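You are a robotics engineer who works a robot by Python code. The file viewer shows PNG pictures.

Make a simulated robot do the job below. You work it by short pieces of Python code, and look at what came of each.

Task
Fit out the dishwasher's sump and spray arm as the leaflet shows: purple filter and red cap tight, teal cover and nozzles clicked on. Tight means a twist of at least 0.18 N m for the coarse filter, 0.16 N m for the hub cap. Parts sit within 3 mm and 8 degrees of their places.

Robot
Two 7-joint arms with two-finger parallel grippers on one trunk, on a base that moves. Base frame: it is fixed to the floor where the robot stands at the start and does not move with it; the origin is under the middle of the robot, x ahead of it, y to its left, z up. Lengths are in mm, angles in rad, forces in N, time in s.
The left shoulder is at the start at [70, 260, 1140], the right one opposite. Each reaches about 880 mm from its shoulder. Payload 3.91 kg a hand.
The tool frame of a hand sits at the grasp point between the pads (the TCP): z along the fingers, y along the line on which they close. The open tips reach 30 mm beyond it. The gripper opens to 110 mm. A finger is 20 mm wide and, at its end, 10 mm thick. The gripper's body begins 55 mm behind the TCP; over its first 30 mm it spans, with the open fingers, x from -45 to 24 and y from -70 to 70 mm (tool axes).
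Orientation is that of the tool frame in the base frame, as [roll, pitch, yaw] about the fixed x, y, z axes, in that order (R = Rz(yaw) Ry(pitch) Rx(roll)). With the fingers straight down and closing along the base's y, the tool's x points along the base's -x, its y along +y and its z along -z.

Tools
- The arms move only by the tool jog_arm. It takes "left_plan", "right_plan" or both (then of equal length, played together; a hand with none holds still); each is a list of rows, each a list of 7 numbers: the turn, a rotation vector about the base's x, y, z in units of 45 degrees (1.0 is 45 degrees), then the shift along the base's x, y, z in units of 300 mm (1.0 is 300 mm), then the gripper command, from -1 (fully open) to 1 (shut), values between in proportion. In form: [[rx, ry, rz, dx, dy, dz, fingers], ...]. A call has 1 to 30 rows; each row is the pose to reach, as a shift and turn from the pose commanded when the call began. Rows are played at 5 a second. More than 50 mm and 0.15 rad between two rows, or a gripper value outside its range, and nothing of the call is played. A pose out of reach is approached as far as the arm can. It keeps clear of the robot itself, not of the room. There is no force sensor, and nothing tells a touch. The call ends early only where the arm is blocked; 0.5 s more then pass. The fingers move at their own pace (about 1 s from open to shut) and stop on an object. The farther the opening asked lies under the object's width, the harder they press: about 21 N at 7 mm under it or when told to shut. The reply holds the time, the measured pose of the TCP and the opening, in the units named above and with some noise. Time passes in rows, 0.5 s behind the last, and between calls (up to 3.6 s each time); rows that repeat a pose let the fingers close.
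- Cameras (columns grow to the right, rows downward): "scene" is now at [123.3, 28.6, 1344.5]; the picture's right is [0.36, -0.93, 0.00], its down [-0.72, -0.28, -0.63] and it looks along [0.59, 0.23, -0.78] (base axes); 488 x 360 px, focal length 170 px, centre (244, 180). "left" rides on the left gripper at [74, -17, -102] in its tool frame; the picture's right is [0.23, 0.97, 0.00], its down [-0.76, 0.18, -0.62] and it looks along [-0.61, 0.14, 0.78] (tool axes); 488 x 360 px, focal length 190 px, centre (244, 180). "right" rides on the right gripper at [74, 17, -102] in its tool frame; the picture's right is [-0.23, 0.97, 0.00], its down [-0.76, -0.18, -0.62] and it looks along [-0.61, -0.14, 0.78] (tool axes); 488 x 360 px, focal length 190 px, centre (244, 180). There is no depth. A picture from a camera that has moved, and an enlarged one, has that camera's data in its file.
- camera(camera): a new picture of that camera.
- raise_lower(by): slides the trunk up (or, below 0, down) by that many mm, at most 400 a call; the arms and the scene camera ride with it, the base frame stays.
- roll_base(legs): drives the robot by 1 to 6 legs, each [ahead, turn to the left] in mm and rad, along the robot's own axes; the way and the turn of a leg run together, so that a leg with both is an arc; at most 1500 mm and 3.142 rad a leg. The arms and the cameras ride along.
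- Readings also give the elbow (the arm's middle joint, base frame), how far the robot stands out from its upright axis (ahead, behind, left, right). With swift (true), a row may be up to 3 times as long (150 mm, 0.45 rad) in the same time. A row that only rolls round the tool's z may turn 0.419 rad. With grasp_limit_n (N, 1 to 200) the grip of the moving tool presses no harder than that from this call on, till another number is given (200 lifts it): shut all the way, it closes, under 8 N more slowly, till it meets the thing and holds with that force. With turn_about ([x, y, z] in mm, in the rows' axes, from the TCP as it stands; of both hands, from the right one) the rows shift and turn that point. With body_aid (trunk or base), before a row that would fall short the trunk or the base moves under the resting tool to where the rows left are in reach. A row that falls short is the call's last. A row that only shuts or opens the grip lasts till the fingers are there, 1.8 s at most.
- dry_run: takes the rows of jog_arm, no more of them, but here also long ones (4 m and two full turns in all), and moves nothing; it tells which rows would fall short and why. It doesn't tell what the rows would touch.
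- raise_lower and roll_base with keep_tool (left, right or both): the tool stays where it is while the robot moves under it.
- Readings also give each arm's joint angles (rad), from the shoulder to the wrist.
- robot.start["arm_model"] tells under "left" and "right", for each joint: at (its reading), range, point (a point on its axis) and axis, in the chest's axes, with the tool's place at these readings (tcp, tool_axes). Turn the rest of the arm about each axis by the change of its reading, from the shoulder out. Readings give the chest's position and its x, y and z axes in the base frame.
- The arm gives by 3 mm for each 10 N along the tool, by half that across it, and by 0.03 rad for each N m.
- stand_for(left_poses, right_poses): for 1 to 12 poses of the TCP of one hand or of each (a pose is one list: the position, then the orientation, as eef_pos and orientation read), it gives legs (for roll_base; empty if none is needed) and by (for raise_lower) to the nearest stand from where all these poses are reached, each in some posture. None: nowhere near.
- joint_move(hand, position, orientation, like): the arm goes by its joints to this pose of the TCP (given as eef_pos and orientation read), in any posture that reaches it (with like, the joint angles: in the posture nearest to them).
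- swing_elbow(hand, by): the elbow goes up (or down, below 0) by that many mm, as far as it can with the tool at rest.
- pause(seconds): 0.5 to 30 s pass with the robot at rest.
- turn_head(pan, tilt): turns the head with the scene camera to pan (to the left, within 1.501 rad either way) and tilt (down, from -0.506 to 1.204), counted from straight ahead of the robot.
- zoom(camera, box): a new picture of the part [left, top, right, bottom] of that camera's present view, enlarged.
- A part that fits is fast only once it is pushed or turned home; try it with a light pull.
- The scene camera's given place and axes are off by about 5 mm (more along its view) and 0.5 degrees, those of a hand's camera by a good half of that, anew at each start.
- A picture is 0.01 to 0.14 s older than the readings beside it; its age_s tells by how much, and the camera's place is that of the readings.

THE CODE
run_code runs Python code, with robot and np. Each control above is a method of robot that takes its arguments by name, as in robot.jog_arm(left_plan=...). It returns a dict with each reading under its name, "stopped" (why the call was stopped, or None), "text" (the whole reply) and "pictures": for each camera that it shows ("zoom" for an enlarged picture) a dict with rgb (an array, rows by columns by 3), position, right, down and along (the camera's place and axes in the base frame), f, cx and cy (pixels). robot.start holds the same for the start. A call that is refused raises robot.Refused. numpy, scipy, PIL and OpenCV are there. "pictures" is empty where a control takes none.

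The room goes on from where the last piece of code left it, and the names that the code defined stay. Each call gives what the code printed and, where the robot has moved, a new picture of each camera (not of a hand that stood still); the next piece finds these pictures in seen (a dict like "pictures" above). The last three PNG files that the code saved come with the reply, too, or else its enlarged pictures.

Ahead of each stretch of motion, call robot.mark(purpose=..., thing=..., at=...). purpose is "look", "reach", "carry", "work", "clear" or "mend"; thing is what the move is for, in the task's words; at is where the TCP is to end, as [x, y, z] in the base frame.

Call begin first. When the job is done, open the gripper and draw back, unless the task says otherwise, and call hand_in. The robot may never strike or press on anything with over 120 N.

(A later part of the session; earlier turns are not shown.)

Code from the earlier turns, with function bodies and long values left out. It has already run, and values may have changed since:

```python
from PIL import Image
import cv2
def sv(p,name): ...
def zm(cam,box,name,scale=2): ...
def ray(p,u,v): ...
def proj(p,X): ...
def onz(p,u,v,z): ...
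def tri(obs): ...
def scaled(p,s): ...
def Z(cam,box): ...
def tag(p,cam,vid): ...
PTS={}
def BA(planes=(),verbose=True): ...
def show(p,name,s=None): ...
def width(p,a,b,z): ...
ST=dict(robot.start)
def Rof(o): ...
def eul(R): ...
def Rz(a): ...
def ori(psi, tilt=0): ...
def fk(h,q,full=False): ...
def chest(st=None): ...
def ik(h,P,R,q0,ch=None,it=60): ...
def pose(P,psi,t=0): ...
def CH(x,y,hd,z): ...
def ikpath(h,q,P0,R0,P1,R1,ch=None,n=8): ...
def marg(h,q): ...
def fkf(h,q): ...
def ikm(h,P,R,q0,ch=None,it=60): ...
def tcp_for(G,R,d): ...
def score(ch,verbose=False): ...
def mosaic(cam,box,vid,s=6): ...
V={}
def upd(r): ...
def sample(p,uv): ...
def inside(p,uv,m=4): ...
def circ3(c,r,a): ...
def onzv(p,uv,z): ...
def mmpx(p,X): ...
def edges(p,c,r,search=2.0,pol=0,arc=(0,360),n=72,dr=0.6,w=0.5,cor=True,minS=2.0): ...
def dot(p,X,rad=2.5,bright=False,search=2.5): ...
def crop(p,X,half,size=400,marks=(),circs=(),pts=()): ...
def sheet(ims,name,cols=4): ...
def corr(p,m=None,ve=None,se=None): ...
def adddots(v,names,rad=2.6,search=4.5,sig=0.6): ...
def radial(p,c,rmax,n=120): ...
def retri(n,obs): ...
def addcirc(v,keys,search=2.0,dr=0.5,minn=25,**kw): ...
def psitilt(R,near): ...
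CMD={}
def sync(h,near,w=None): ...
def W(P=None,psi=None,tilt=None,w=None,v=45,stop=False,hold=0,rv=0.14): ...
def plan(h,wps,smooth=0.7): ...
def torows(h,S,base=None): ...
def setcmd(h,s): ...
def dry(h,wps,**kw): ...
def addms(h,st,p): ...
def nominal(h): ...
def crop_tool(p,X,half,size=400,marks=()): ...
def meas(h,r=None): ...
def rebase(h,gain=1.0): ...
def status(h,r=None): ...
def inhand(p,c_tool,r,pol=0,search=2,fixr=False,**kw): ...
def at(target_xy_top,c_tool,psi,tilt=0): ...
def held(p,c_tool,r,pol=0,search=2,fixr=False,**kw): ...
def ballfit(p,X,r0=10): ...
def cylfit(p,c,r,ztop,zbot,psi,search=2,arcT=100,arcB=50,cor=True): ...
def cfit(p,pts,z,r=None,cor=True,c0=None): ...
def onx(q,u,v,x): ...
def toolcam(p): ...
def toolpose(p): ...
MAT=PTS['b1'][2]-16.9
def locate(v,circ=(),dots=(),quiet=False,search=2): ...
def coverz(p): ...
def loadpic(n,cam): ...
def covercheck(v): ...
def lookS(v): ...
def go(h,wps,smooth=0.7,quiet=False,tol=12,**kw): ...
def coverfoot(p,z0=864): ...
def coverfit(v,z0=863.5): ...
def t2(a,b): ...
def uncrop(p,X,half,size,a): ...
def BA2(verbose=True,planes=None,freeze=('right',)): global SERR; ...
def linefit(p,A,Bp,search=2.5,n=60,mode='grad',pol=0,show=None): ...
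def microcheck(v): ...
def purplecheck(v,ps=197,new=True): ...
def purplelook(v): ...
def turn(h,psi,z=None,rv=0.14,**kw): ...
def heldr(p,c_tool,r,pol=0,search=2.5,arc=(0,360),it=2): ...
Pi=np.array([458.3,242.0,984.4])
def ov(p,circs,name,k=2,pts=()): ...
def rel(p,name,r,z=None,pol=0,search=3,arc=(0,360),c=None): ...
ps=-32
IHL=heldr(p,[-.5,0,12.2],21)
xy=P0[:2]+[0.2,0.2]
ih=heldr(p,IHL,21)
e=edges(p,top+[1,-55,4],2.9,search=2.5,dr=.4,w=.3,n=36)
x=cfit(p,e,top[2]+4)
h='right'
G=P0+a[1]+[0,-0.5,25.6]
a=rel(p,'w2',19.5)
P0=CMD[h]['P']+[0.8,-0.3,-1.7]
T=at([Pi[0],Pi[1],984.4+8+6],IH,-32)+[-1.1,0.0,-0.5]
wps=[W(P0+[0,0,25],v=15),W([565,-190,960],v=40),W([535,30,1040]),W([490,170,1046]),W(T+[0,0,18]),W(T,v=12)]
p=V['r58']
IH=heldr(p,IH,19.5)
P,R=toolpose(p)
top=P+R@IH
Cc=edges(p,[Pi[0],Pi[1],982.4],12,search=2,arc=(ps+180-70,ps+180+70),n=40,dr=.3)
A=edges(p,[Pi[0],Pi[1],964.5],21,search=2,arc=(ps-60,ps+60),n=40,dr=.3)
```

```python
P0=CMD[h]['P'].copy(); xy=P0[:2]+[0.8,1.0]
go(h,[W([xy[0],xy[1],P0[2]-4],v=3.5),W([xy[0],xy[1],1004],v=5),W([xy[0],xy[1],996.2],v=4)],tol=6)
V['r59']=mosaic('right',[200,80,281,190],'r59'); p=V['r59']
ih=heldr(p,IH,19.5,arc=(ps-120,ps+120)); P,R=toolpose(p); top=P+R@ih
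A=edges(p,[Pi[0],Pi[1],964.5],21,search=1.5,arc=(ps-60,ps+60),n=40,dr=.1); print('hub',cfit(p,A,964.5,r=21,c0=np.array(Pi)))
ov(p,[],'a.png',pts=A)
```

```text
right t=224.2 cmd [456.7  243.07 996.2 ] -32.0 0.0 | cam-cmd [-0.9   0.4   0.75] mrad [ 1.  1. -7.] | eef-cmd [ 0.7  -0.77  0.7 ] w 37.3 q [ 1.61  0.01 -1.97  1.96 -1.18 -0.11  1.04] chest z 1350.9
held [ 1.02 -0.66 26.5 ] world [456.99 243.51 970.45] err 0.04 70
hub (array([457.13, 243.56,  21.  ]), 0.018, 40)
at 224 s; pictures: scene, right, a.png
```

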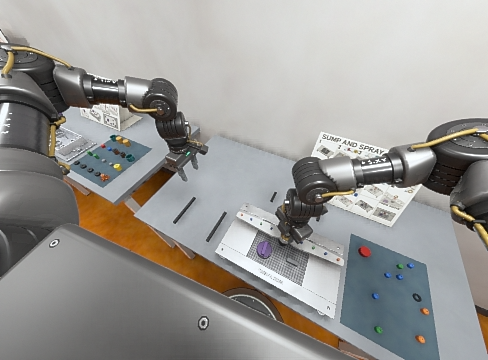

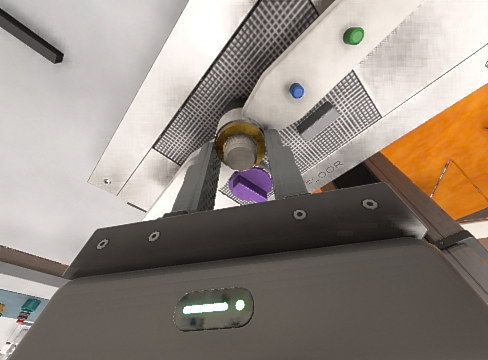

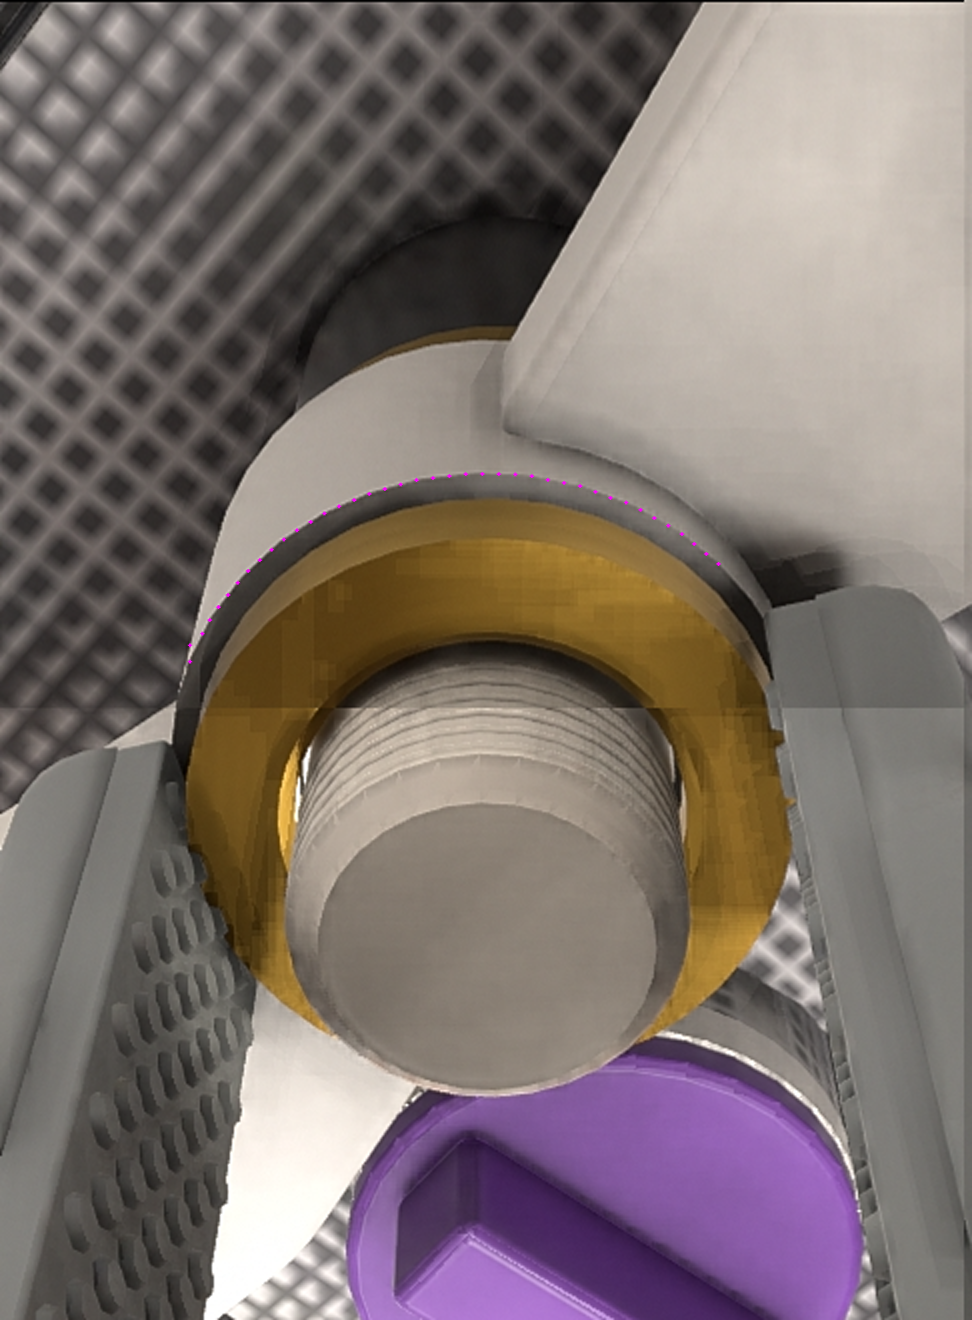

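```python
P0=CMD[h]['P'].copy(); cap=np.array([591,-57.5,858.])
robot.mark(purpose='clear',thing='second brass washer',at=[P0[0],P0[1],1030])
wps=[W([P0[0],P0[1],1012],v=18),W([P0[0]+3,P0[1]-2,1036],v=30,psi=-26),W([560,100,1030],psi=30,w=56),W([cap[0],cap[1],955],psi=80),W([cap[0],cap[1],915],psi=85,v=25)]
assert dry(h,wps)
go(h,[W(w=52,hold=1)],quiet=True)
robot.mark(purpose='reach',thing='red cap',at=[cap[0],cap[1],874])
go(h,wps)
V['r60']=mosaic('right',[160,50,320,229],'r60'); p=V['r60']
ov(p,[(cap,19),([cap[0],cap[1],MAT],19)],'a.png',k=1)
zm('scene',[235,195,355,285],'b.png',2)
```

```text
19 rows: every row is in reach
right t=229.1 cmd [591.  -57.5 915. ] 85.0 0.0 | cam-cmd [-0.76 -1.98  1.29] mrad [ 4.  2. -4.] | eef-cmd [-2.9 -2.1  0.5] w 55.6 q [ 1.54  0.74 -2.17  1.73 -0.96 -0.11 -1.97] chest z 1345.4
at 229 s; pictures: scene, right, a.png, b.png
```

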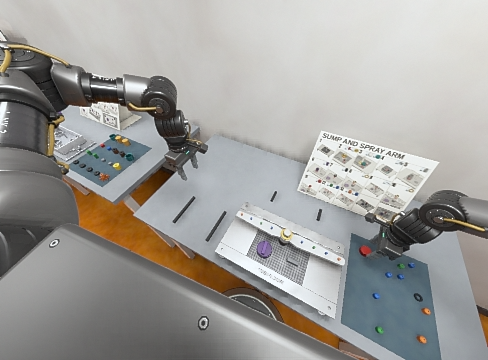

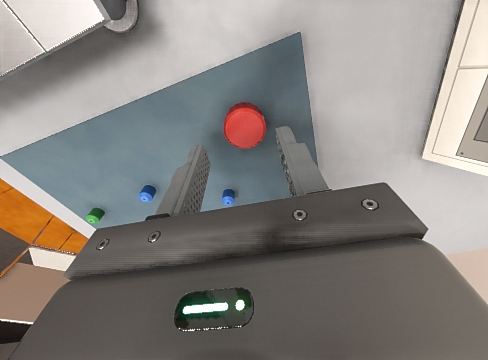

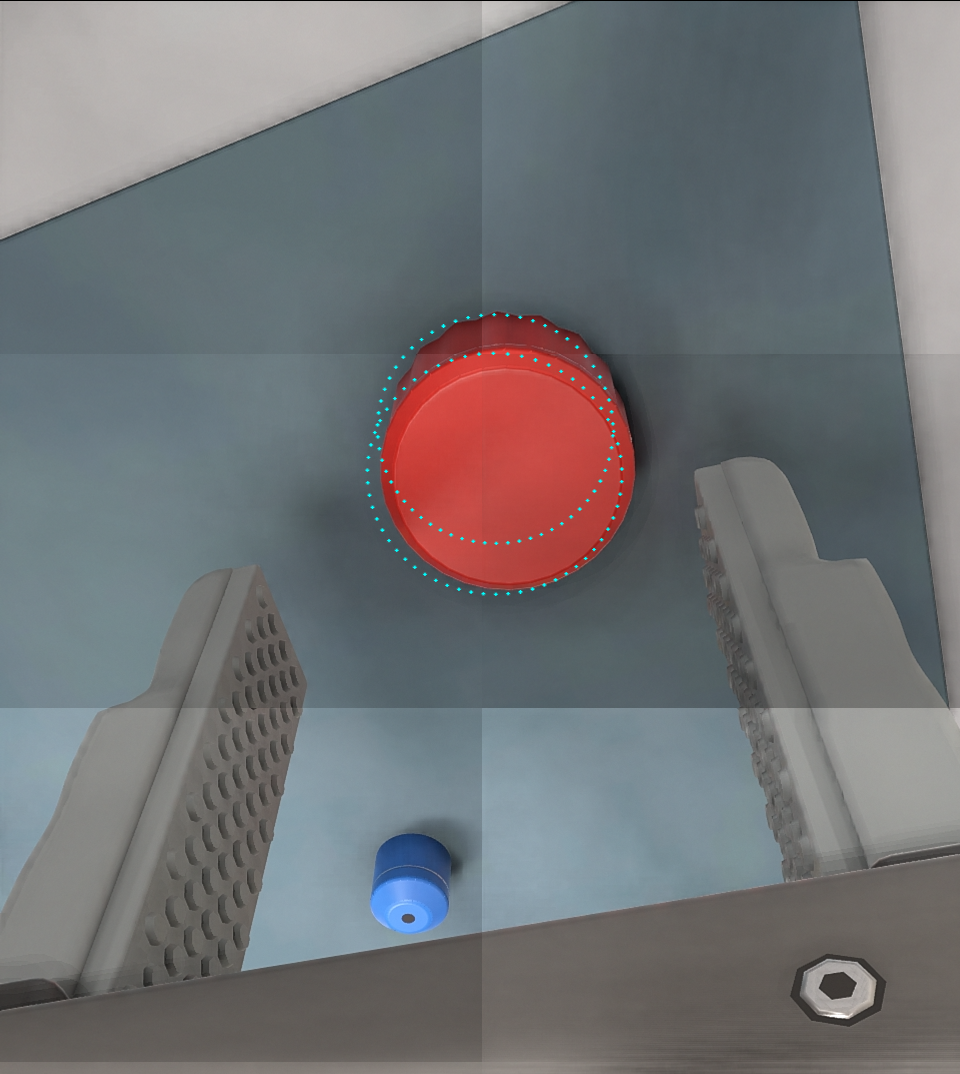

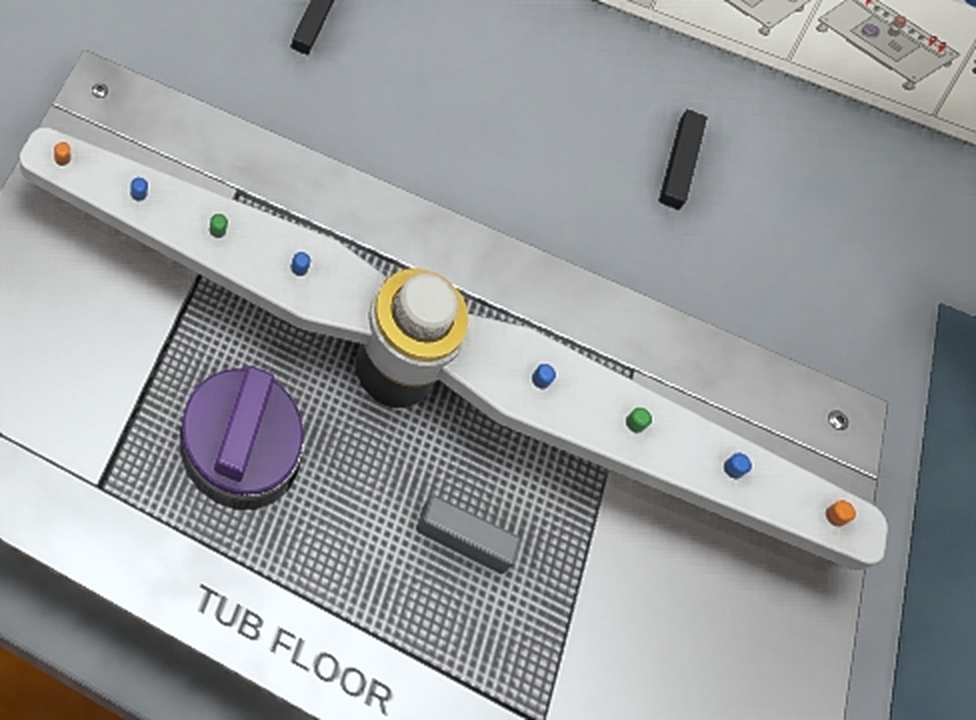

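```python
p=V['r60']; P,R=toolpose(p); q=corr(p); print(P)
c=np.array([593,-57,858.])
A=edges(p,c,16.6,search=1.5,dr=.6,w=.35); xa=cfit(p,A,858); print(xa)
B=edges(p,c-[0,0,1.5],19,search=1.5,dr=.4,w=.35); xb=cfit(p,B,856.5); print(xb)
F=edges(p,[593,-57,MAT],19.2,search=1.5,arc=(85-55,85+55),dr=.4,w=.6); xf=cfit(p,F,MAT,c0=c); print(xf,cfit(p,F,MAT,r=19.2,c0=c))
for z in(856,858,860,862): print(z,cfit(p,A,z)[0],cfit(p,B,z)[0])
sheet([crop(p,c,26,800,pts=np.vstack([A,B,F]))],'a.png',1)
# from the earlier views
for v in ('r54','r48','r0','r1','r2','r3'):
    pp=V[v]; uv=proj(corr(pp),c); print(v,uv,pp['rgb'].shape)
```

```text
[590.24 -59.48 916.29]
(array([592.75, -58.18,  16.9 ]), 0.027, 72)
(array([592.85, -58.11,  19.08]), 0.058, 71)
(array([592.99, -58.  ,  19.  ]), 0.183, 72) (array([592.96, -58.22,  19.2 ]), 0.163, 72)
856 [592.48 -59.03  17.11] [592.79 -58.32  19.13]
858 [592.75 -58.18  16.9 ] [593.06 -57.48  18.9 ]
860 [593.03 -57.33  16.69] [593.32 -56.64  18.66]
862 [593.3  -56.48  16.48] [593.59 -55.8   18.43]
r54 [-180.5  1042.81] (1074, 960, 3)
r48 [146.46 811.4 ] (1074, 960, 3)
r0 [ 725.1  1008.51] (1290, 2148, 3)
r1 [608.35 784.8 ] (1080, 2100, 3)
r2 [ 211.61 -387.76] (1290, 2550, 3)
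r3 [-1820.43 -1247.79] (840, 1140, 3)
at 229 s; pictures: a.png
```

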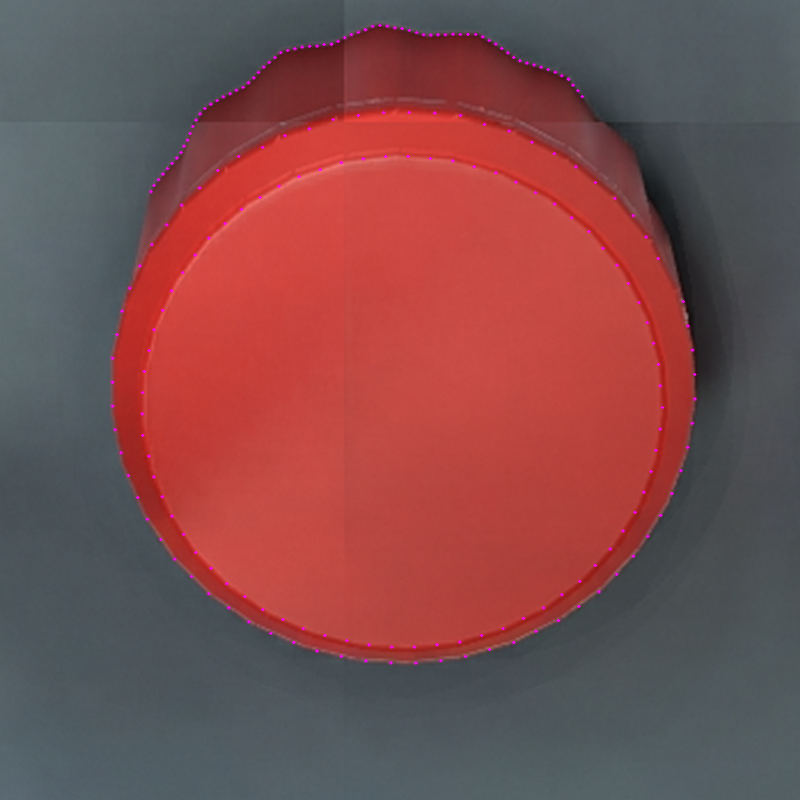

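```python
P0=CMD[h]['P'].copy(); G=P0+[2.3,1.0,-42.2]; PTS['cap']=np.array([592.8,-58.1,858.3])
go(h,[W(G+[0,0,10],v=16,w=52),W(G,v=6)],tol=6)
V['r61']=mosaic('right',[200,80,281,190],'r61'); p=V['r61']
a=rel(p,'cap',16.9,search=1.8); P,R=toolpose(p); print(R.T@a[0],R.T@a[1])
ov(p,[],'a.png',k=1,pts=a[2])
```

```text
right t=230.6 cmd [593.3 -56.5 872.8] 85.0 0.0 | cam-cmd [ 1.05 -2.15  0.43] mrad [-2.  4. -4.] | eef-cmd [ 0.1 -1.9 -0.6] w 52.4 q [ 1.44  0.69 -2.17  1.61 -0.89 -0.12 -2.02] chest z 1345.4
at z [592.35 -58.96  17.09] 0.071 65 by size [592.64 -58.18 859.59] minus TCP [ -2.    -0.3  -14.93] [ -1.71   0.48 -13.63]
[-0.45 -1.92 14.93] [ 0.35 -1.7  13.64]
at 231 s; pictures: scene, right, a.png
```

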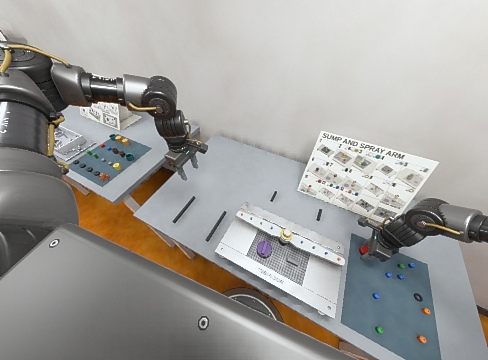

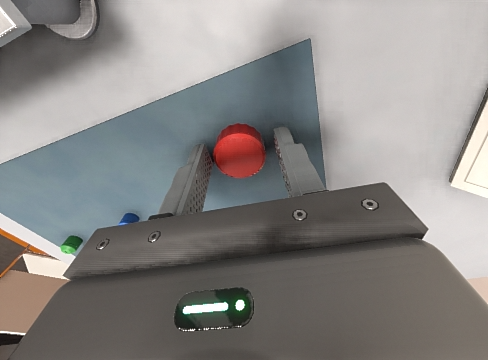

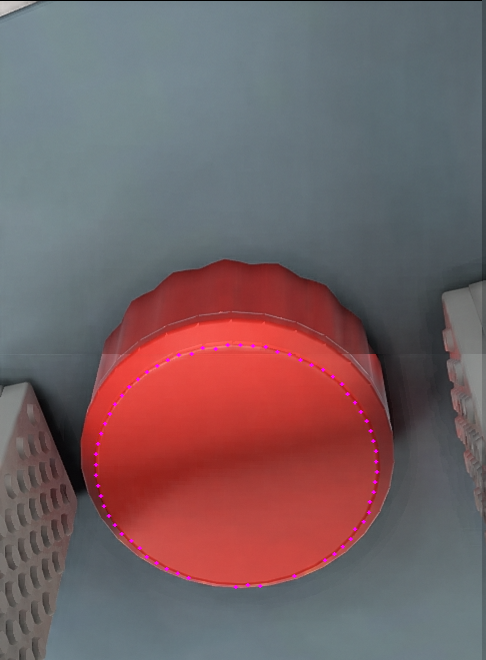

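```python
P0=CMD[h]['P'].copy()
go(h,[W(w=0,hold=1)])
V['r62']=mosaic('right',[200,80,281,190],'r62'); p=V['r62']
IH=held(p,[-0.2,-.6,14.6],17,search=1.5,dr=.3,w=.35); ih2=held(p,[-0.2,-.6,16.1],19.1,search=1.5,dr=.3,w=.35)
assert 36<ST['right_gripper_width']<40
T=at([Pi[0],Pi[1],984.4+20+18],IH,195)+[-0.8,0.3,-0.5]
wps=[W(P0+[0,0,25],v=15),W([585,-45,970],v=40,psi=100),W([535,100,1050],psi=150),W(T+[0,0,14],psi=192),W(T,v=12,psi=195)]
assert dry(h,wps)
robot.mark(purpose='carry',thing='red cap',at=[T[0],T[1],1006])
go(h,wps)
V['r63']=mosaic('right',[200,60,281,190],'r63'); p=V['r63']
ih=held(p,IH,17,search=1.5,dr=.3,w=.35); P,R=toolpose(p); top=P+R@ih; ps=195
A=edges(p,[Pi[0],Pi[1],970.5],19.5,search=2,arc=(ps-80,ps+80),n=40,dr=.3); print('washer',cfit(p,A,970.5,r=19.5,c0=np.array(Pi)),cfit(p,A,970.5))
B=edges(p,[Pi[0],Pi[1],940.6],21,search=2,arc=(ps-50,ps+50),n=40,dr=.3); print('hub foot',cfit(p,B,940.6,r=21,c0=np.array(Pi)))
ov(p,[],'a.png',pts=np.vstack([A,B]))
```

```text
right t=231.6 cmd [593.3 -56.5 872.8] 85.0 0.0 | cam-cmd [-0.26  0.34 -0.67] mrad [ 1.  3. -5.] | eef-cmd [ 1.7 -0.8  0. ] w 36.8 q [ 1.44  0.69 -2.17  1.61 -0.89 -0.12 -2.02] chest z 1345.4
held [-1.27 -0.89 14.6 ] r 17.1 err 0.07 64 world [592.   -57.32 857.53]
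held [-0.85 -0.81 16.1 ] r 19.07 err 0.08 65 world [592.11 -56.91 856.03]
18 rows: every row is in reach
right t=235.6 cmd [ 456.05  242.83 1036.5 ] 195.0 0.0 | cam-cmd [0.14 1.76 0.35] mrad [-1. -0. -7.] | eef-cmd [0.55 1.37 0.8 ] w 36.8 q [ 1.77 -0.02 -2.01  2.02 -1.09  0.   -2.85] chest z 1349.6
held [-1.14 -0.83 14.6 ] r 17.17 err 0.03 71 world [ 457.49  244.06 1022.25]
washer (array([457.75, 242.17,  19.5 ]), 0.027, 40) (array([457.61, 242.12,  19.38]), 0.022, 40)
hub foot (array([457.55, 242.18,  21.  ]), 0.023, 38)
at 236 s; pictures: scene, right, a.png
```

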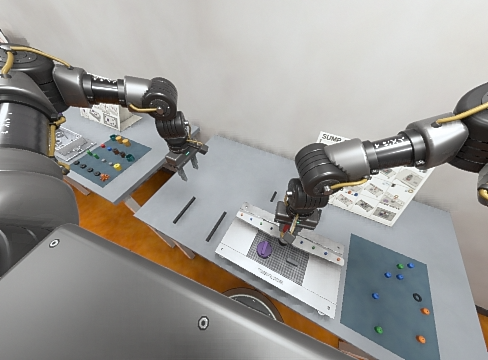

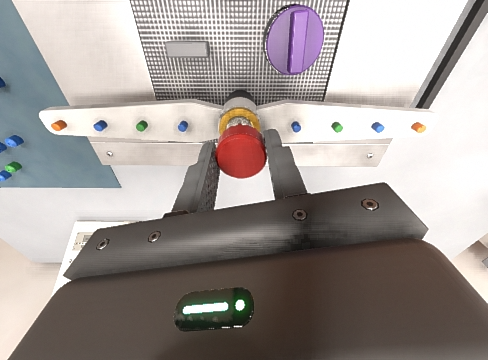

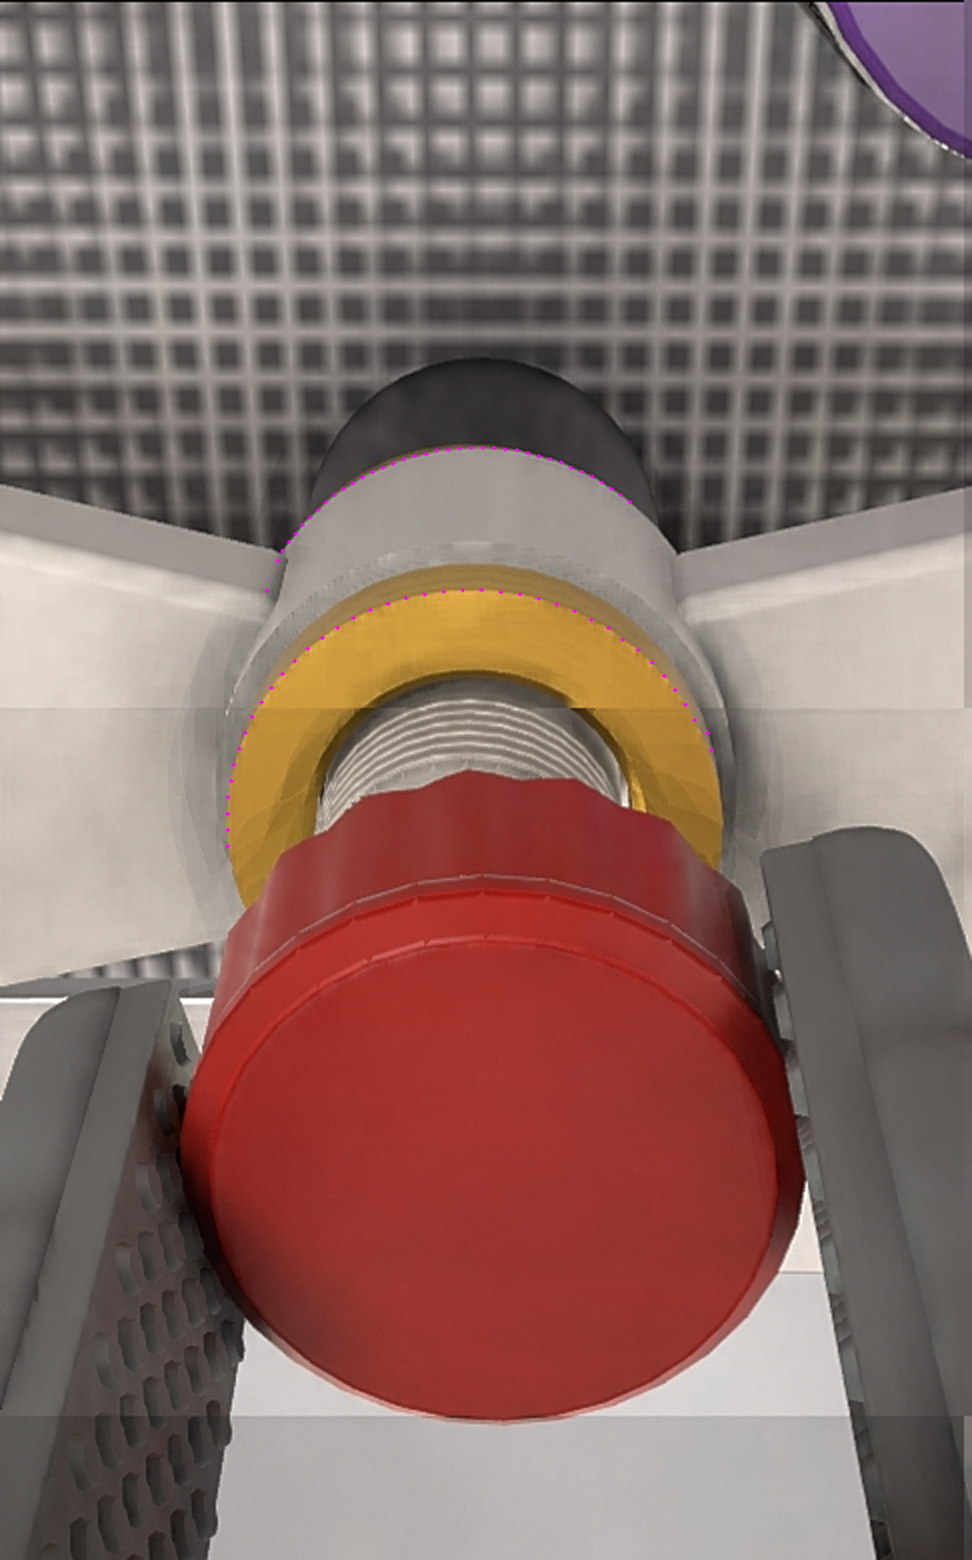

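```python
V['r64']=mosaic('right',[36,98,440,150],'r64')
Image.fromarray(V['r64']['rgb']).save('b.png')
P0=CMD[h]['P'].copy(); xy=P0[:2]+[0.4,-1.9]
go(h,[W([xy[0],xy[1],1022],v=7),W([xy[0],xy[1],1010],v=4)],tol=6)
def capview(v):
    V[v]=mosaic('right',[200,80,281,190],v); p=V[v]; ps=CMD['right']['psi']
    ih=held(p,[-0.9,-.8,16.1],19.1,search=1.2,dr=.2,w=.35)
    B=edges(p,[Pi[0],Pi[1],900.8],18,search=2,arc=(ps-50,ps+50),n=40,dr=.3)
    A=edges(p,[Pi[0],Pi[1],964.5],21,search=2,arc=(ps-50,ps+50),n=40,dr=.3)
    print('hub',cfit(p,A,964.5,r=21,c0=np.array(Pi)),'foot',cfit(p,B,900.8,r=18,c0=np.array(Pi)) if len(B)>5 else None)
    return p
p=capview('r65'); Image.fromarray(p['rgb']).save('a.png')
```

```text
time: 237.1
left_eef_pos: [478.6, 661.0, 1072.9]
left_orientation: [-3.137, 0.0, -1.547]
left_gripper_width: 57.4
left_joint angles: [1.894, 0.935, -2.107, 1.99, -1.243, 0.061, -2.231]
left_elbow: [307.8, 804.7, 1410.5]
right_eef_pos: [456.2, 240.4, 1016.6]
right_orientation: [-3.139, 0.004, -2.888]
right_gripper_width: 37.1
right_joint angles: [1.726, -0.019, -2.044, 2.004, -1.075, -0.054, -2.869]
right_elbow: [539.5, 52.3, 1390.8]
right joints allow a turn about the tool's z of: [5.934, -0.175]
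trunk travel left (down, up): [-855.0, 85.0]
robot x, y, heading: [66.5, 223.0, 0.125]
stands out: [518.0, 284.0, 629.0, 326.0]
chest position: [70.0, 220.7, 1348.8]
chest axes: [[0.9923, 0.124, 0.0003], [-0.124, 0.9923, -0.0003], [-0.0003, 0.0002, 1.0]]
head pan, tilt: [0.37, 0.888]
right t=237.1 cmd [ 456.45  240.93 1010.  ] 195.0 0.0 | cam-cmd [ 0.79 -0.42  4.41] mrad [ 0. -5. -8.] | eef-cmd [-0.25 -0.53  6.6 ] w 37.1 q [ 1.73 -0.02 -2.04  2.   -1.07 -0.05 -2.87] chest z 1348.8
Traceback (most recent call last):
  File "code132", line 4, in <module>
    go(h,[W([xy[0],xy[1],1022],v=7),W([xy[0],xy[1],1010],v=4)],tol=6)
    ~~^^^^^^^^^^^^^^^^^^^^^^^^^^^^^^^^^^^^^^^^^^^^^^^^^^^^^^^^^^^^^^^
  File "code65", line 9, in go
    print(r['text']); status(h); raise RuntimeError('fell short')
                                 ^^^^^^^^^^^^^^^^^^^^^^^^^^^^^^^^
RuntimeError: fell short
at 237 s; pictures: scene, right
```

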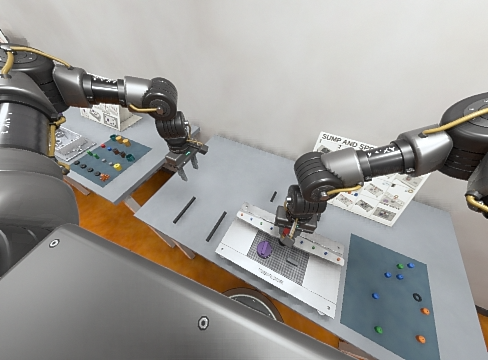

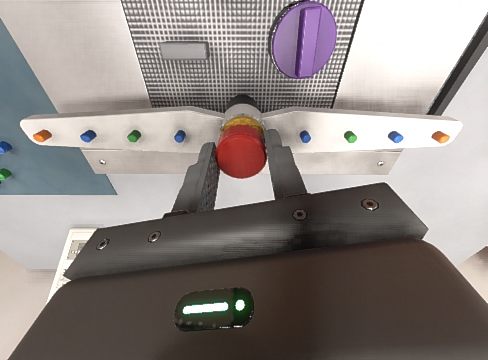

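```python
def capview(v):
    V[v]=mosaic('right',[200,80,281,190],v); p=V[v]; ps=CMD['right']['psi']
    ih=held(p,[-0.9,-.8,16.1],19.1,search=1.2,dr=.2,w=.35)
    B=edges(p,[Pi[0],Pi[1],900.8],18,search=2,arc=(ps-50,ps+50),n=40,dr=.3)
    A=edges(p,[Pi[0],Pi[1],970.5],19.5,search=2,arc=(ps-50,ps+50),n=40,dr=.3)
    print('washer',cfit(p,A,970.5,r=19.5,c0=np.array(Pi)) if len(A)>5 else None,'foot',cfit(p,B,900.8,r=18,c0=np.array(Pi)) if len(B)>5 else None)
    return p,A,B
p,A,B=capview('r65'); ov(p,[],'a.png',pts=np.vstack([A,B])); print(toolpose(p)[0])
zm('scene',[265,215,305,245],'b.png',2)
Image.fromarray(V['r64']['rgb']).save('c.png')
```

```text
held [-0.9  -0.77 16.1 ] r 19.03 err 0.07 57 world [458.38 239.99 998.32]
washer (array([458.53, 241.17,  19.5 ]), 0.021, 40) foot (array([457.9 , 240.75,  18.  ]), 0.021, 38)
[ 457.23  240.51 1014.41]
at 237 s; pictures: a.png, b.png
```

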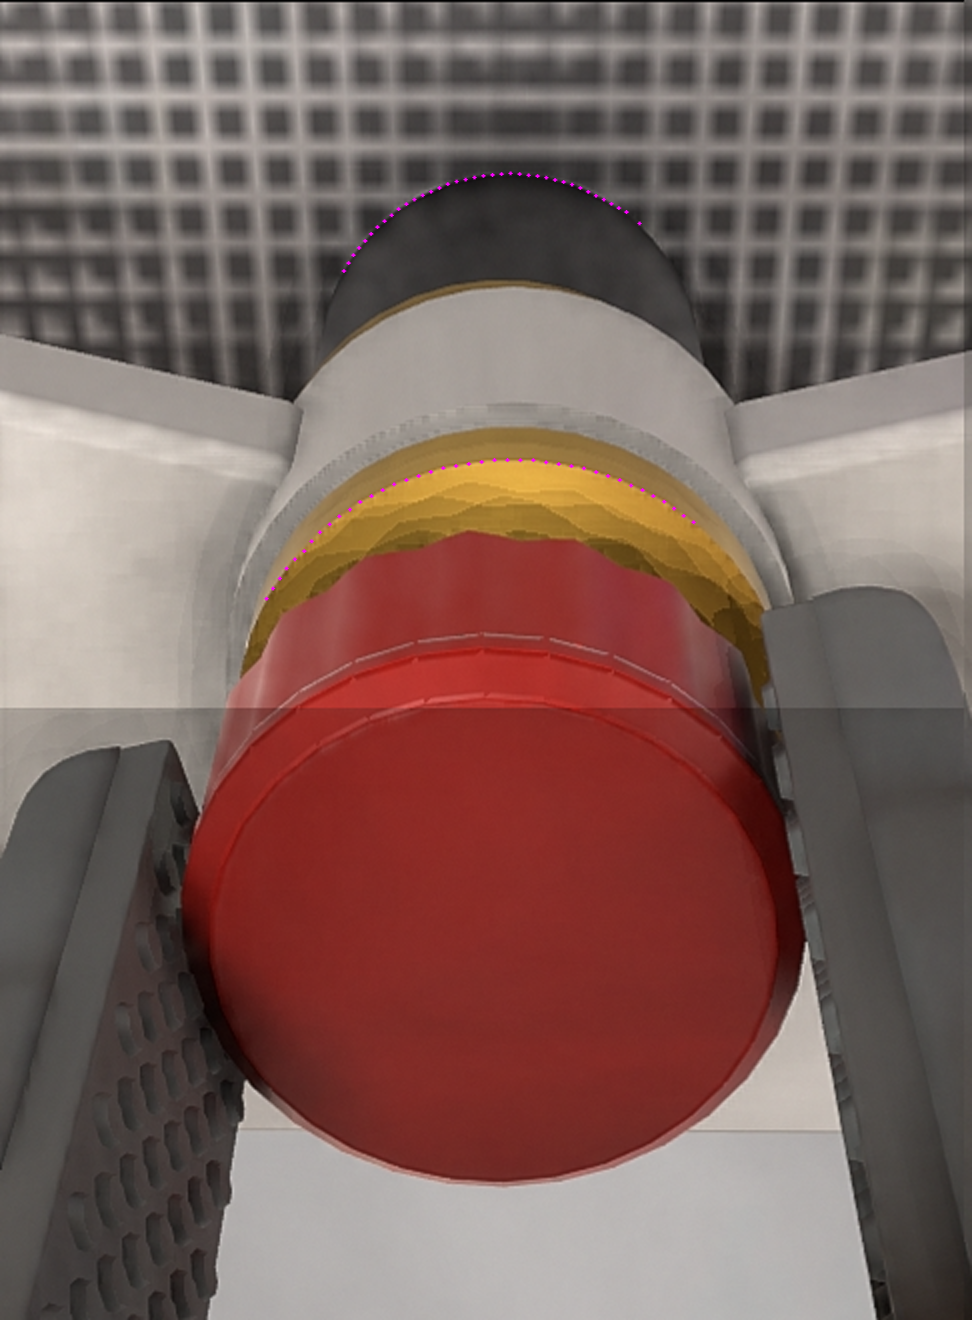

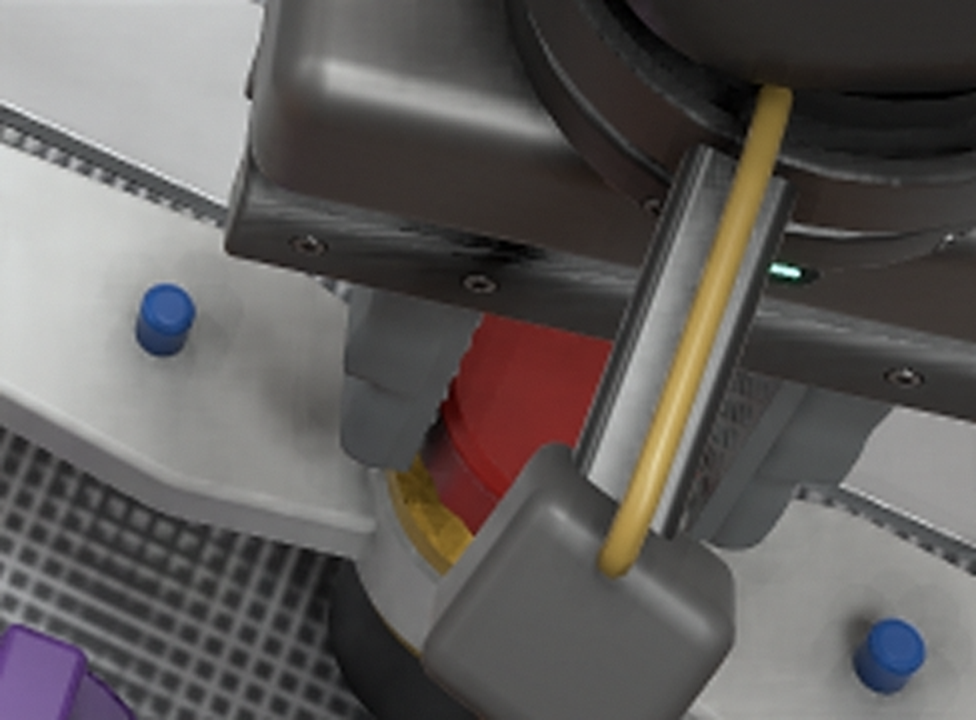

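```python
P0=CMD[h]['P'].copy(); xy=P0[:2]+[0.1,1.2]
go(h,[W([xy[0],xy[1],1014.8],v=3.5,hold=1),W([xy[0],xy[1],1011.5],v=2)],tol=9)
p,A,B=capview('r66'); ov(p,[],'a.png',k=1,pts=np.vstack([A,B])); print(toolpose(p)[0])
```

```text
right t=239.2 cmd [ 456.55  242.13 1011.5 ] 195.0 0.0 | cam-cmd [1.21 0.49 2.19] mrad [-2. -3. -8.] | eef-cmd [-0.15  0.47  3.6 ] w 37.0 q [ 1.73 -0.02 -2.04  2.   -1.08 -0.05 -2.87] chest z 1348.7
held [-0.88 -0.77 16.1 ] r 19.02 err 0.07 59 world [458.85 242.05 997.59]
washer (array([458.94, 242.43,  19.5 ]), 0.028, 40) foot (array([458.45, 241.99,  18.  ]), 0.028, 39)
[ 457.75  242.61 1013.69]
at 239 s; pictures: scene, a.png
```

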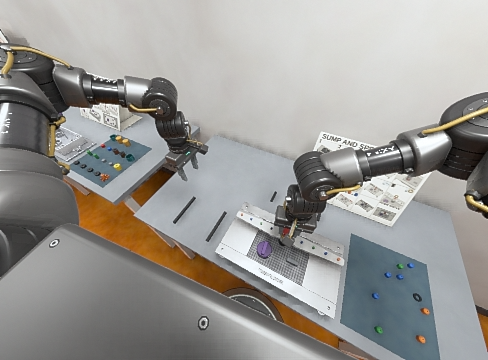

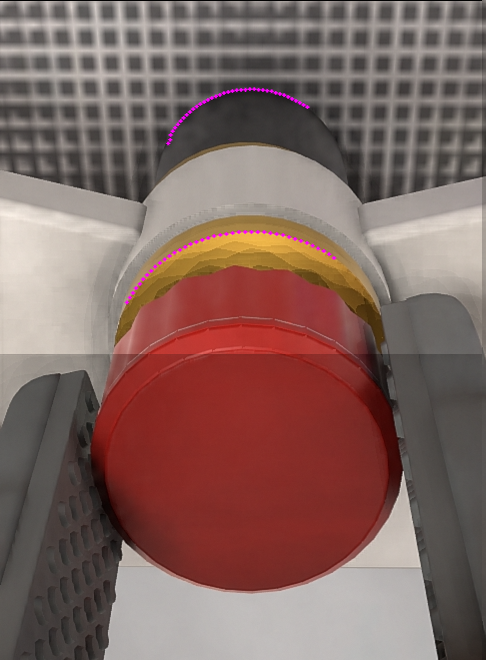

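```python
ECC=np.array([-0.9,0.2,0]); CEN=CMD[h]['P']+ori(195)@ECC; print(CEN)
def screw(psi1,z1,rv=0.2,tol=9,**kw):
    p0=CMD[h]['psi'];z0=CMD[h]['P'][2]; n=max(1,int(abs(psi1-p0)/20)); wps=[]
    for k in range(1,n+1):
        ps=p0+(psi1-p0)*k/n; wps.append(W(at([CEN[0],CEN[1],z0+(z1-z0)*k/n],ECC,ps),psi=ps,rv=rv,v=5))
    return go(h,wps,smooth=0.5,tol=tol,**kw)
robot.mark(purpose='work',thing='red cap',at=[CEN[0],CEN[1],1003])
screw(130,1010.5,rv=0.14)
p,A,B=capview('r67'); ov(p,[],'a.png',k=1,pts=np.vstack([A,B])); print(toolpose(p)[0])
```

```text
[ 457.36  242.55 1011.5 ]
right t=241.7 cmd [ 456.63  243.11 1010.5 ] 130.0 0.0 | cam-cmd [ 1.09 -1.03  1.41] mrad [ 0. -2. -8.] | eef-cmd [ 1.37 -1.11 -0.2 ] w 37.0 q [ 1.65  0.01 -1.96  1.99 -1.18 -0.08 -1.76] chest z 1349.5
held [-0.82 -0.73 16.1 ] r 19.08 err 0.07 64 world [457.7  240.99 995.81]
washer (array([458.16, 241.31,  19.5 ]), 0.014, 40) foot (array([457.59, 240.94,  18.  ]), 0.029, 21)
[ 457.72  242.09 1011.91]
at 242 s; pictures: scene, right, a.png
```

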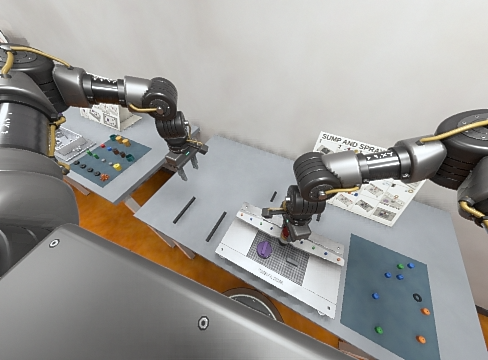

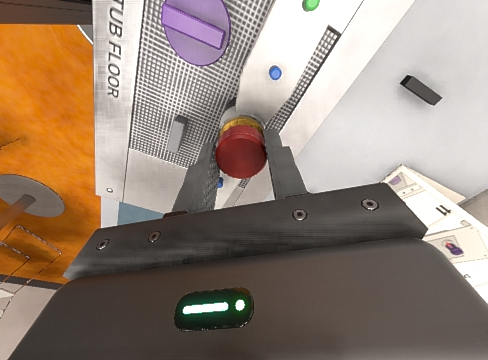

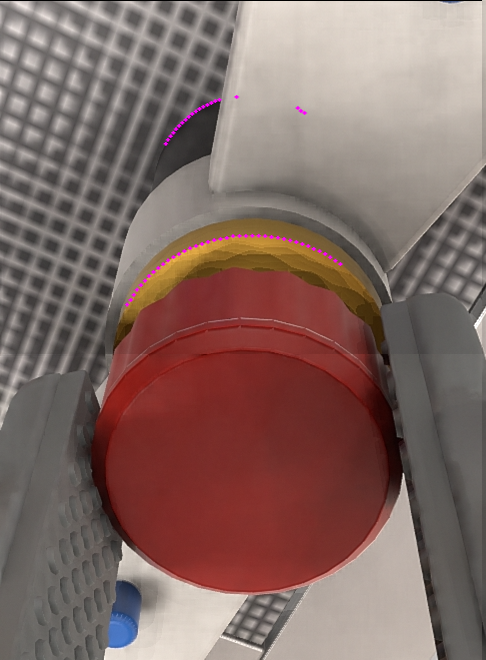

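```python
screw(115,1005,rv=0.05)
p,A,B=capview('r68'); ov(p,[],'a.png',k=1,pts=np.vstack([A,B])); print(toolpose(p)[0])
```

```text
right t=243.4 cmd [ 456.8   243.28 1005.  ] 115.0 0.0 | cam-cmd [1.37 0.54 5.01] mrad [-4. -4. -3.] | eef-cmd [ 1.8  -0.78  5.3 ] w 37.0 q [ 1.66  0.   -1.96  1.98 -1.19 -0.07 -1.5 ] chest z 1346.7
held [-0.95 -0.69 16.1 ] r 19.06 err 0.05 60 world [458.01 242.61 993.91]
washer (array([458.05, 243.16,  19.5 ]), 0.027, 38) foot (array([458.41, 244.46,  18.  ]), 0.102, 6)
[ 458.17  243.82 1010.01]
at 243 s; pictures: scene, right, a.png
```

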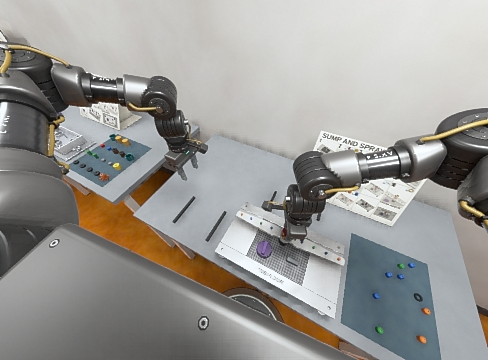

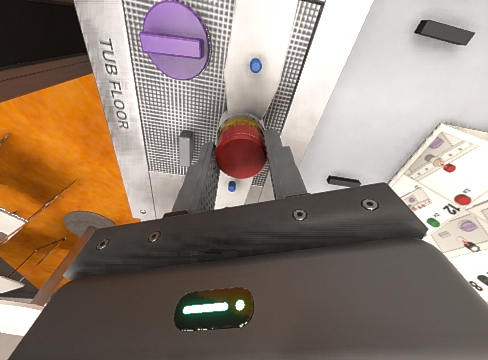

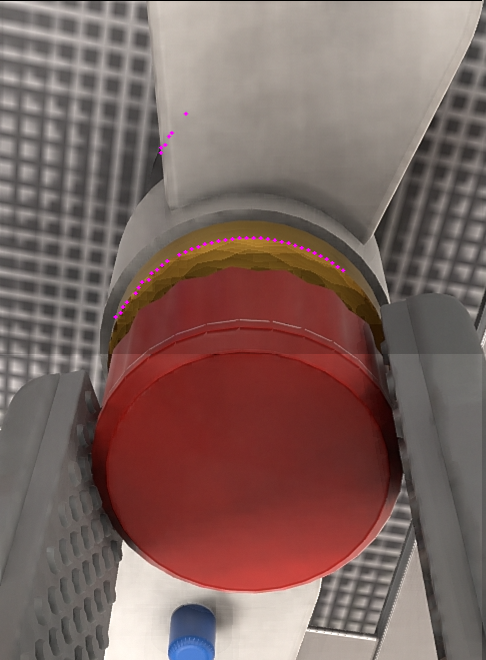

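```python
CEN[:2]+=[0.2,0.0]
wps=[W(at([CEN[0],CEN[1],z],ECC,ps),psi=ps,rv=0.14,v=3) for ps,z in((100,1007.3),(75,1007.3),(50,1007),(25,1006.7),(0,1006.4))]
go(h,wps,smooth=0.5,tol=9)
p,A,B=capview('r69'); ov(p,[],'a.png',k=1,pts=np.vstack([A,B])); print(toolpose(p)[0])
```

```text
right t=246.9 cmd [ 458.46  242.75 1006.4 ] 0.0 0.0 | cam-cmd [-0.11 -1.13  1.05] mrad [-2.  1. -8.] | eef-cmd [ 0.04 -0.75  2.9 ] w 37.0 q [ 1.62  0.02 -1.93  1.97 -1.22 -0.09  0.49] chest z 1350.3
held [-0.95 -0.69 16.1 ] r 19.09 err 0.04 68 world [457.4  242.29 991.35]
washer (array([458.36, 242.26,  19.5 ]), 0.055, 38) foot (array([457.6 , 241.79,  18.  ]), 0.044, 32)
[ 458.36  241.62 1007.45]
at 247 s; pictures: scene, right, a.png
```

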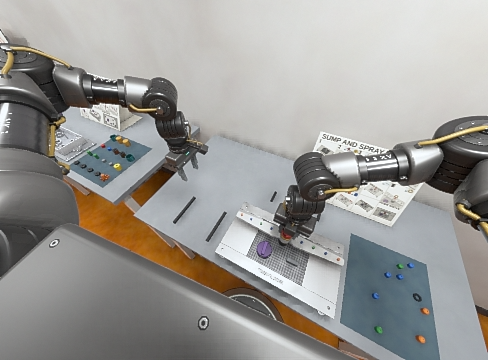

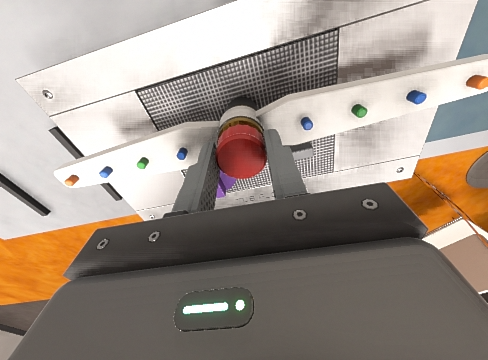

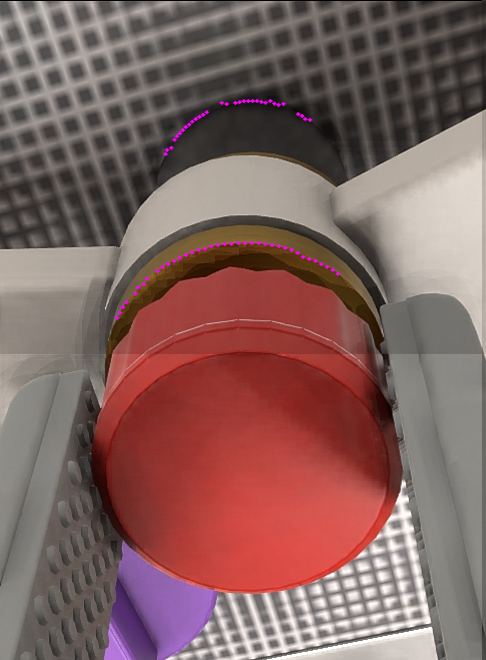

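```python
def ribs(p,ih=(-0.95,-0.7)):
    """angle of the cap's ribs in the hand (period 22.5 deg)"""
    P,R=toolpose(p); q=corr(p); c=P+R@np.array([ih[0],ih[1],32.2]); ps=np.degrees(np.arctan2(R[1,0],R[0,0]))
    a=np.radians(np.linspace(-45,45,181)); t=np.linspace(17.8,20.4,105)
    X=np.stack([c[0]+np.outer(np.cos(a+np.radians(ps)),t),c[1]+np.outer(np.sin(a+np.radians(ps)),t),np.full((len(a),len(t)),c[2])],-1)
    I=sample(p,proj(q,X)); red=(I[...,0]-I[...,1]*1.6)/(I.sum(-1)+10); g=-np.gradient(red,axis=1); r=t[g.argmax(1)]
    r=r-np.polyval(np.polyfit(a,r,2),a); z=(r*np.exp(1j*16*a)).mean()
    return round(float(np.degrees(np.angle(z))/16),2),round(float(abs(z)),2)
for v in('r63','r65','r66','r67','r68','r69'): print(v,ribs(V[v]))
screw(-134,1004.6,rv=0.14)
p,A,B=capview('r70'); ov(p,[],'a.png',k=1,pts=np.vstack([A,B])); print(toolpose(p)[0],ribs(p))
```

```text
r63 (-9.65, 0.06)
r65 (-8.86, 0.11)
r66 (-5.68, 0.07)
r67 (-6.53, 0.07)
r68 (-4.98, 0.04)
r69 (-6.56, 0.05)
right t=250.9 cmd [ 457.08  241.77 1004.6 ] -134.0 0.0 | cam-cmd [1.06 0.42 3.44] mrad [  3.  -5. -10.] | eef-cmd [ 1.72 -0.07  3.7 ] w 37.0 q [ 1.61  0.02 -1.92  1.98 -1.23 -0.1   2.83] chest z 1350.4
held [-0.93 -0.72 16.1 ] r 19.06 err 0.04 60 world [459.39 242.39 991.95]
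washer (array([459.03, 242.43,  19.5 ]), 0.031, 38) foot (array([458.48, 241.9 ,  18.  ]), 0.019, 35)
[ 458.14  242.19 1008.04] (-6.23, 0.12)
at 251 s; pictures: scene, right, a.png
```

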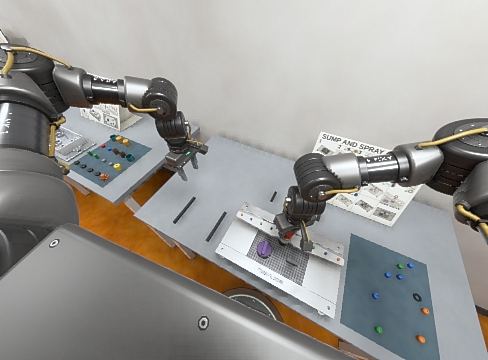

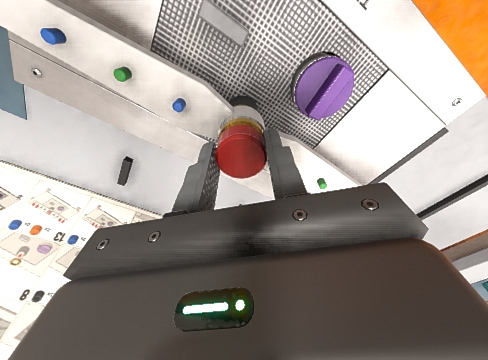

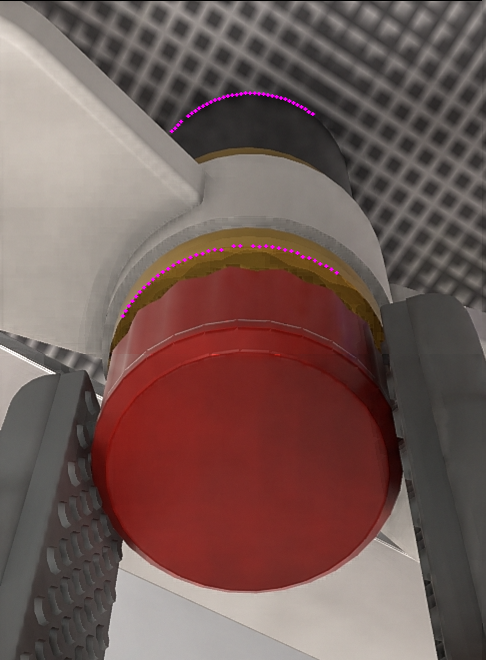

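```python
from scipy.optimize import minimize
def meshz(p,show=False,f0=None):
    q=corr(p); g=0.25
    xs=np.arange(355,503,g); ys=np.arange(146,338,g); X,Y=np.meshgrid(xs,ys); Z=np.full_like(X,900.8)
    W3=np.stack([X,Y,Z],-1); uv=proj(q,W3); ok=inside(p,uv)
    I=cv2.remap(p['rgb'].astype(np.float32).mean(2),(uv[...,0]-.5).astype(np.float32),(uv[...,1]-.5).astype(np.float32),cv2.INTER_LINEAR)
    hp=I-cv2.GaussianBlur(I,(0,0),1.5/g); e=np.sqrt(cv2.GaussianBlur(hp**2,(0,0),1.2/g))
    m=(e>8)&ok; m=cv2.erode(m.astype(np.uint8),np.ones((17,17)))>0
    J=np.where(m,hp/(e+3),0); J=J*cv2.GaussianBlur(m.astype(np.float32),(0,0),4)
    F=np.abs(np.fft.fftshift(np.fft.fft2(J,(2048,2048)))); fr=np.fft.fftshift(np.fft.fftfreq(2048,g)); out=[]
    x=X[m];y=Y[m];j=J[m]
    for ax in(0,1):
        FX,FY=np.meshgrid(fr,fr); a,b=(FX,FY) if ax==0 else (FY,FX)
        sel=(a>0.22)&(a<0.4)&(np.abs(b)<.02); i=np.argmax(F*sel); f=np.array([FX.flat[i],FY.flat[i]])
        s=minimize(lambda k:-abs((j*np.exp(2j*np.pi*(k[0]*x+k[1]*y)*1e-2)).sum())/len(j),f*100,method='Nelder-Mead',options=dict(xatol=1e-4,fatol=1e-7))
        out.append((1/np.linalg.norm(s.x/100),-s.fun))
    return out,q['position'][2],toolpose(p)[0][2],J
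ims=[]
for v in('r63','r65','r66','r67','r68','r69','r70'):
    o,zc,zt,J=meshz(V[v]); ims.append(J)
    print(v,np.round(o,4).tolist(),'cam z',round(zc,2),'tcp z',round(zt,2),'pitch/height*1000',[round(a[0]/(zc-900.8)*1000,3) for a in o])
Image.fromarray(np.clip(np.hstack(ims)*70+128,0,255).astype(np.uint8)).resize((1900,352)).save('a.png')
```

```text
r63 [[4.064, 0.2888], [3.9978, 0.2796]] cam z 1139.33 tcp z 1036.9 pitch/height*1000 [np.float64(17.038), np.float64(16.76)]
r65 [[4.1219, 0.2955], [3.9987, 0.2513]] cam z 1116.53 tcp z 1014.44 pitch/height*1000 [np.float64(19.106), np.float64(18.535)]
r66 [[4.0814, 0.2719], [3.9843, 0.2289]] cam z 1115.93 tcp z 1013.7 pitch/height*1000 [np.float64(18.972), np.float64(18.521)]
r67 [[4.0149, 0.3044], [3.9885, 0.2083]] cam z 1114.33 tcp z 1011.94 pitch/height*1000 [np.float64(18.802), np.float64(18.679)]
r68 [[4.0215, 0.2885], [4.0013, 0.2151]] cam z 1112.14 tcp z 1010.03 pitch/height*1000 [np.float64(19.029), np.float64(18.933)]
r69 [[3.9652, 0.1989], [3.9712, 0.2603]] cam z 1109.83 tcp z 1007.45 pitch/height*1000 [np.float64(18.97), np.float64(18.998)]
r70 [[4.0698, 0.2885], [3.9974, 0.2611]] cam z 1110.03 tcp z 1008.04 pitch/height*1000 [np.float64(19.451), np.float64(19.105)]
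at 251 s; pictures: a.png
```

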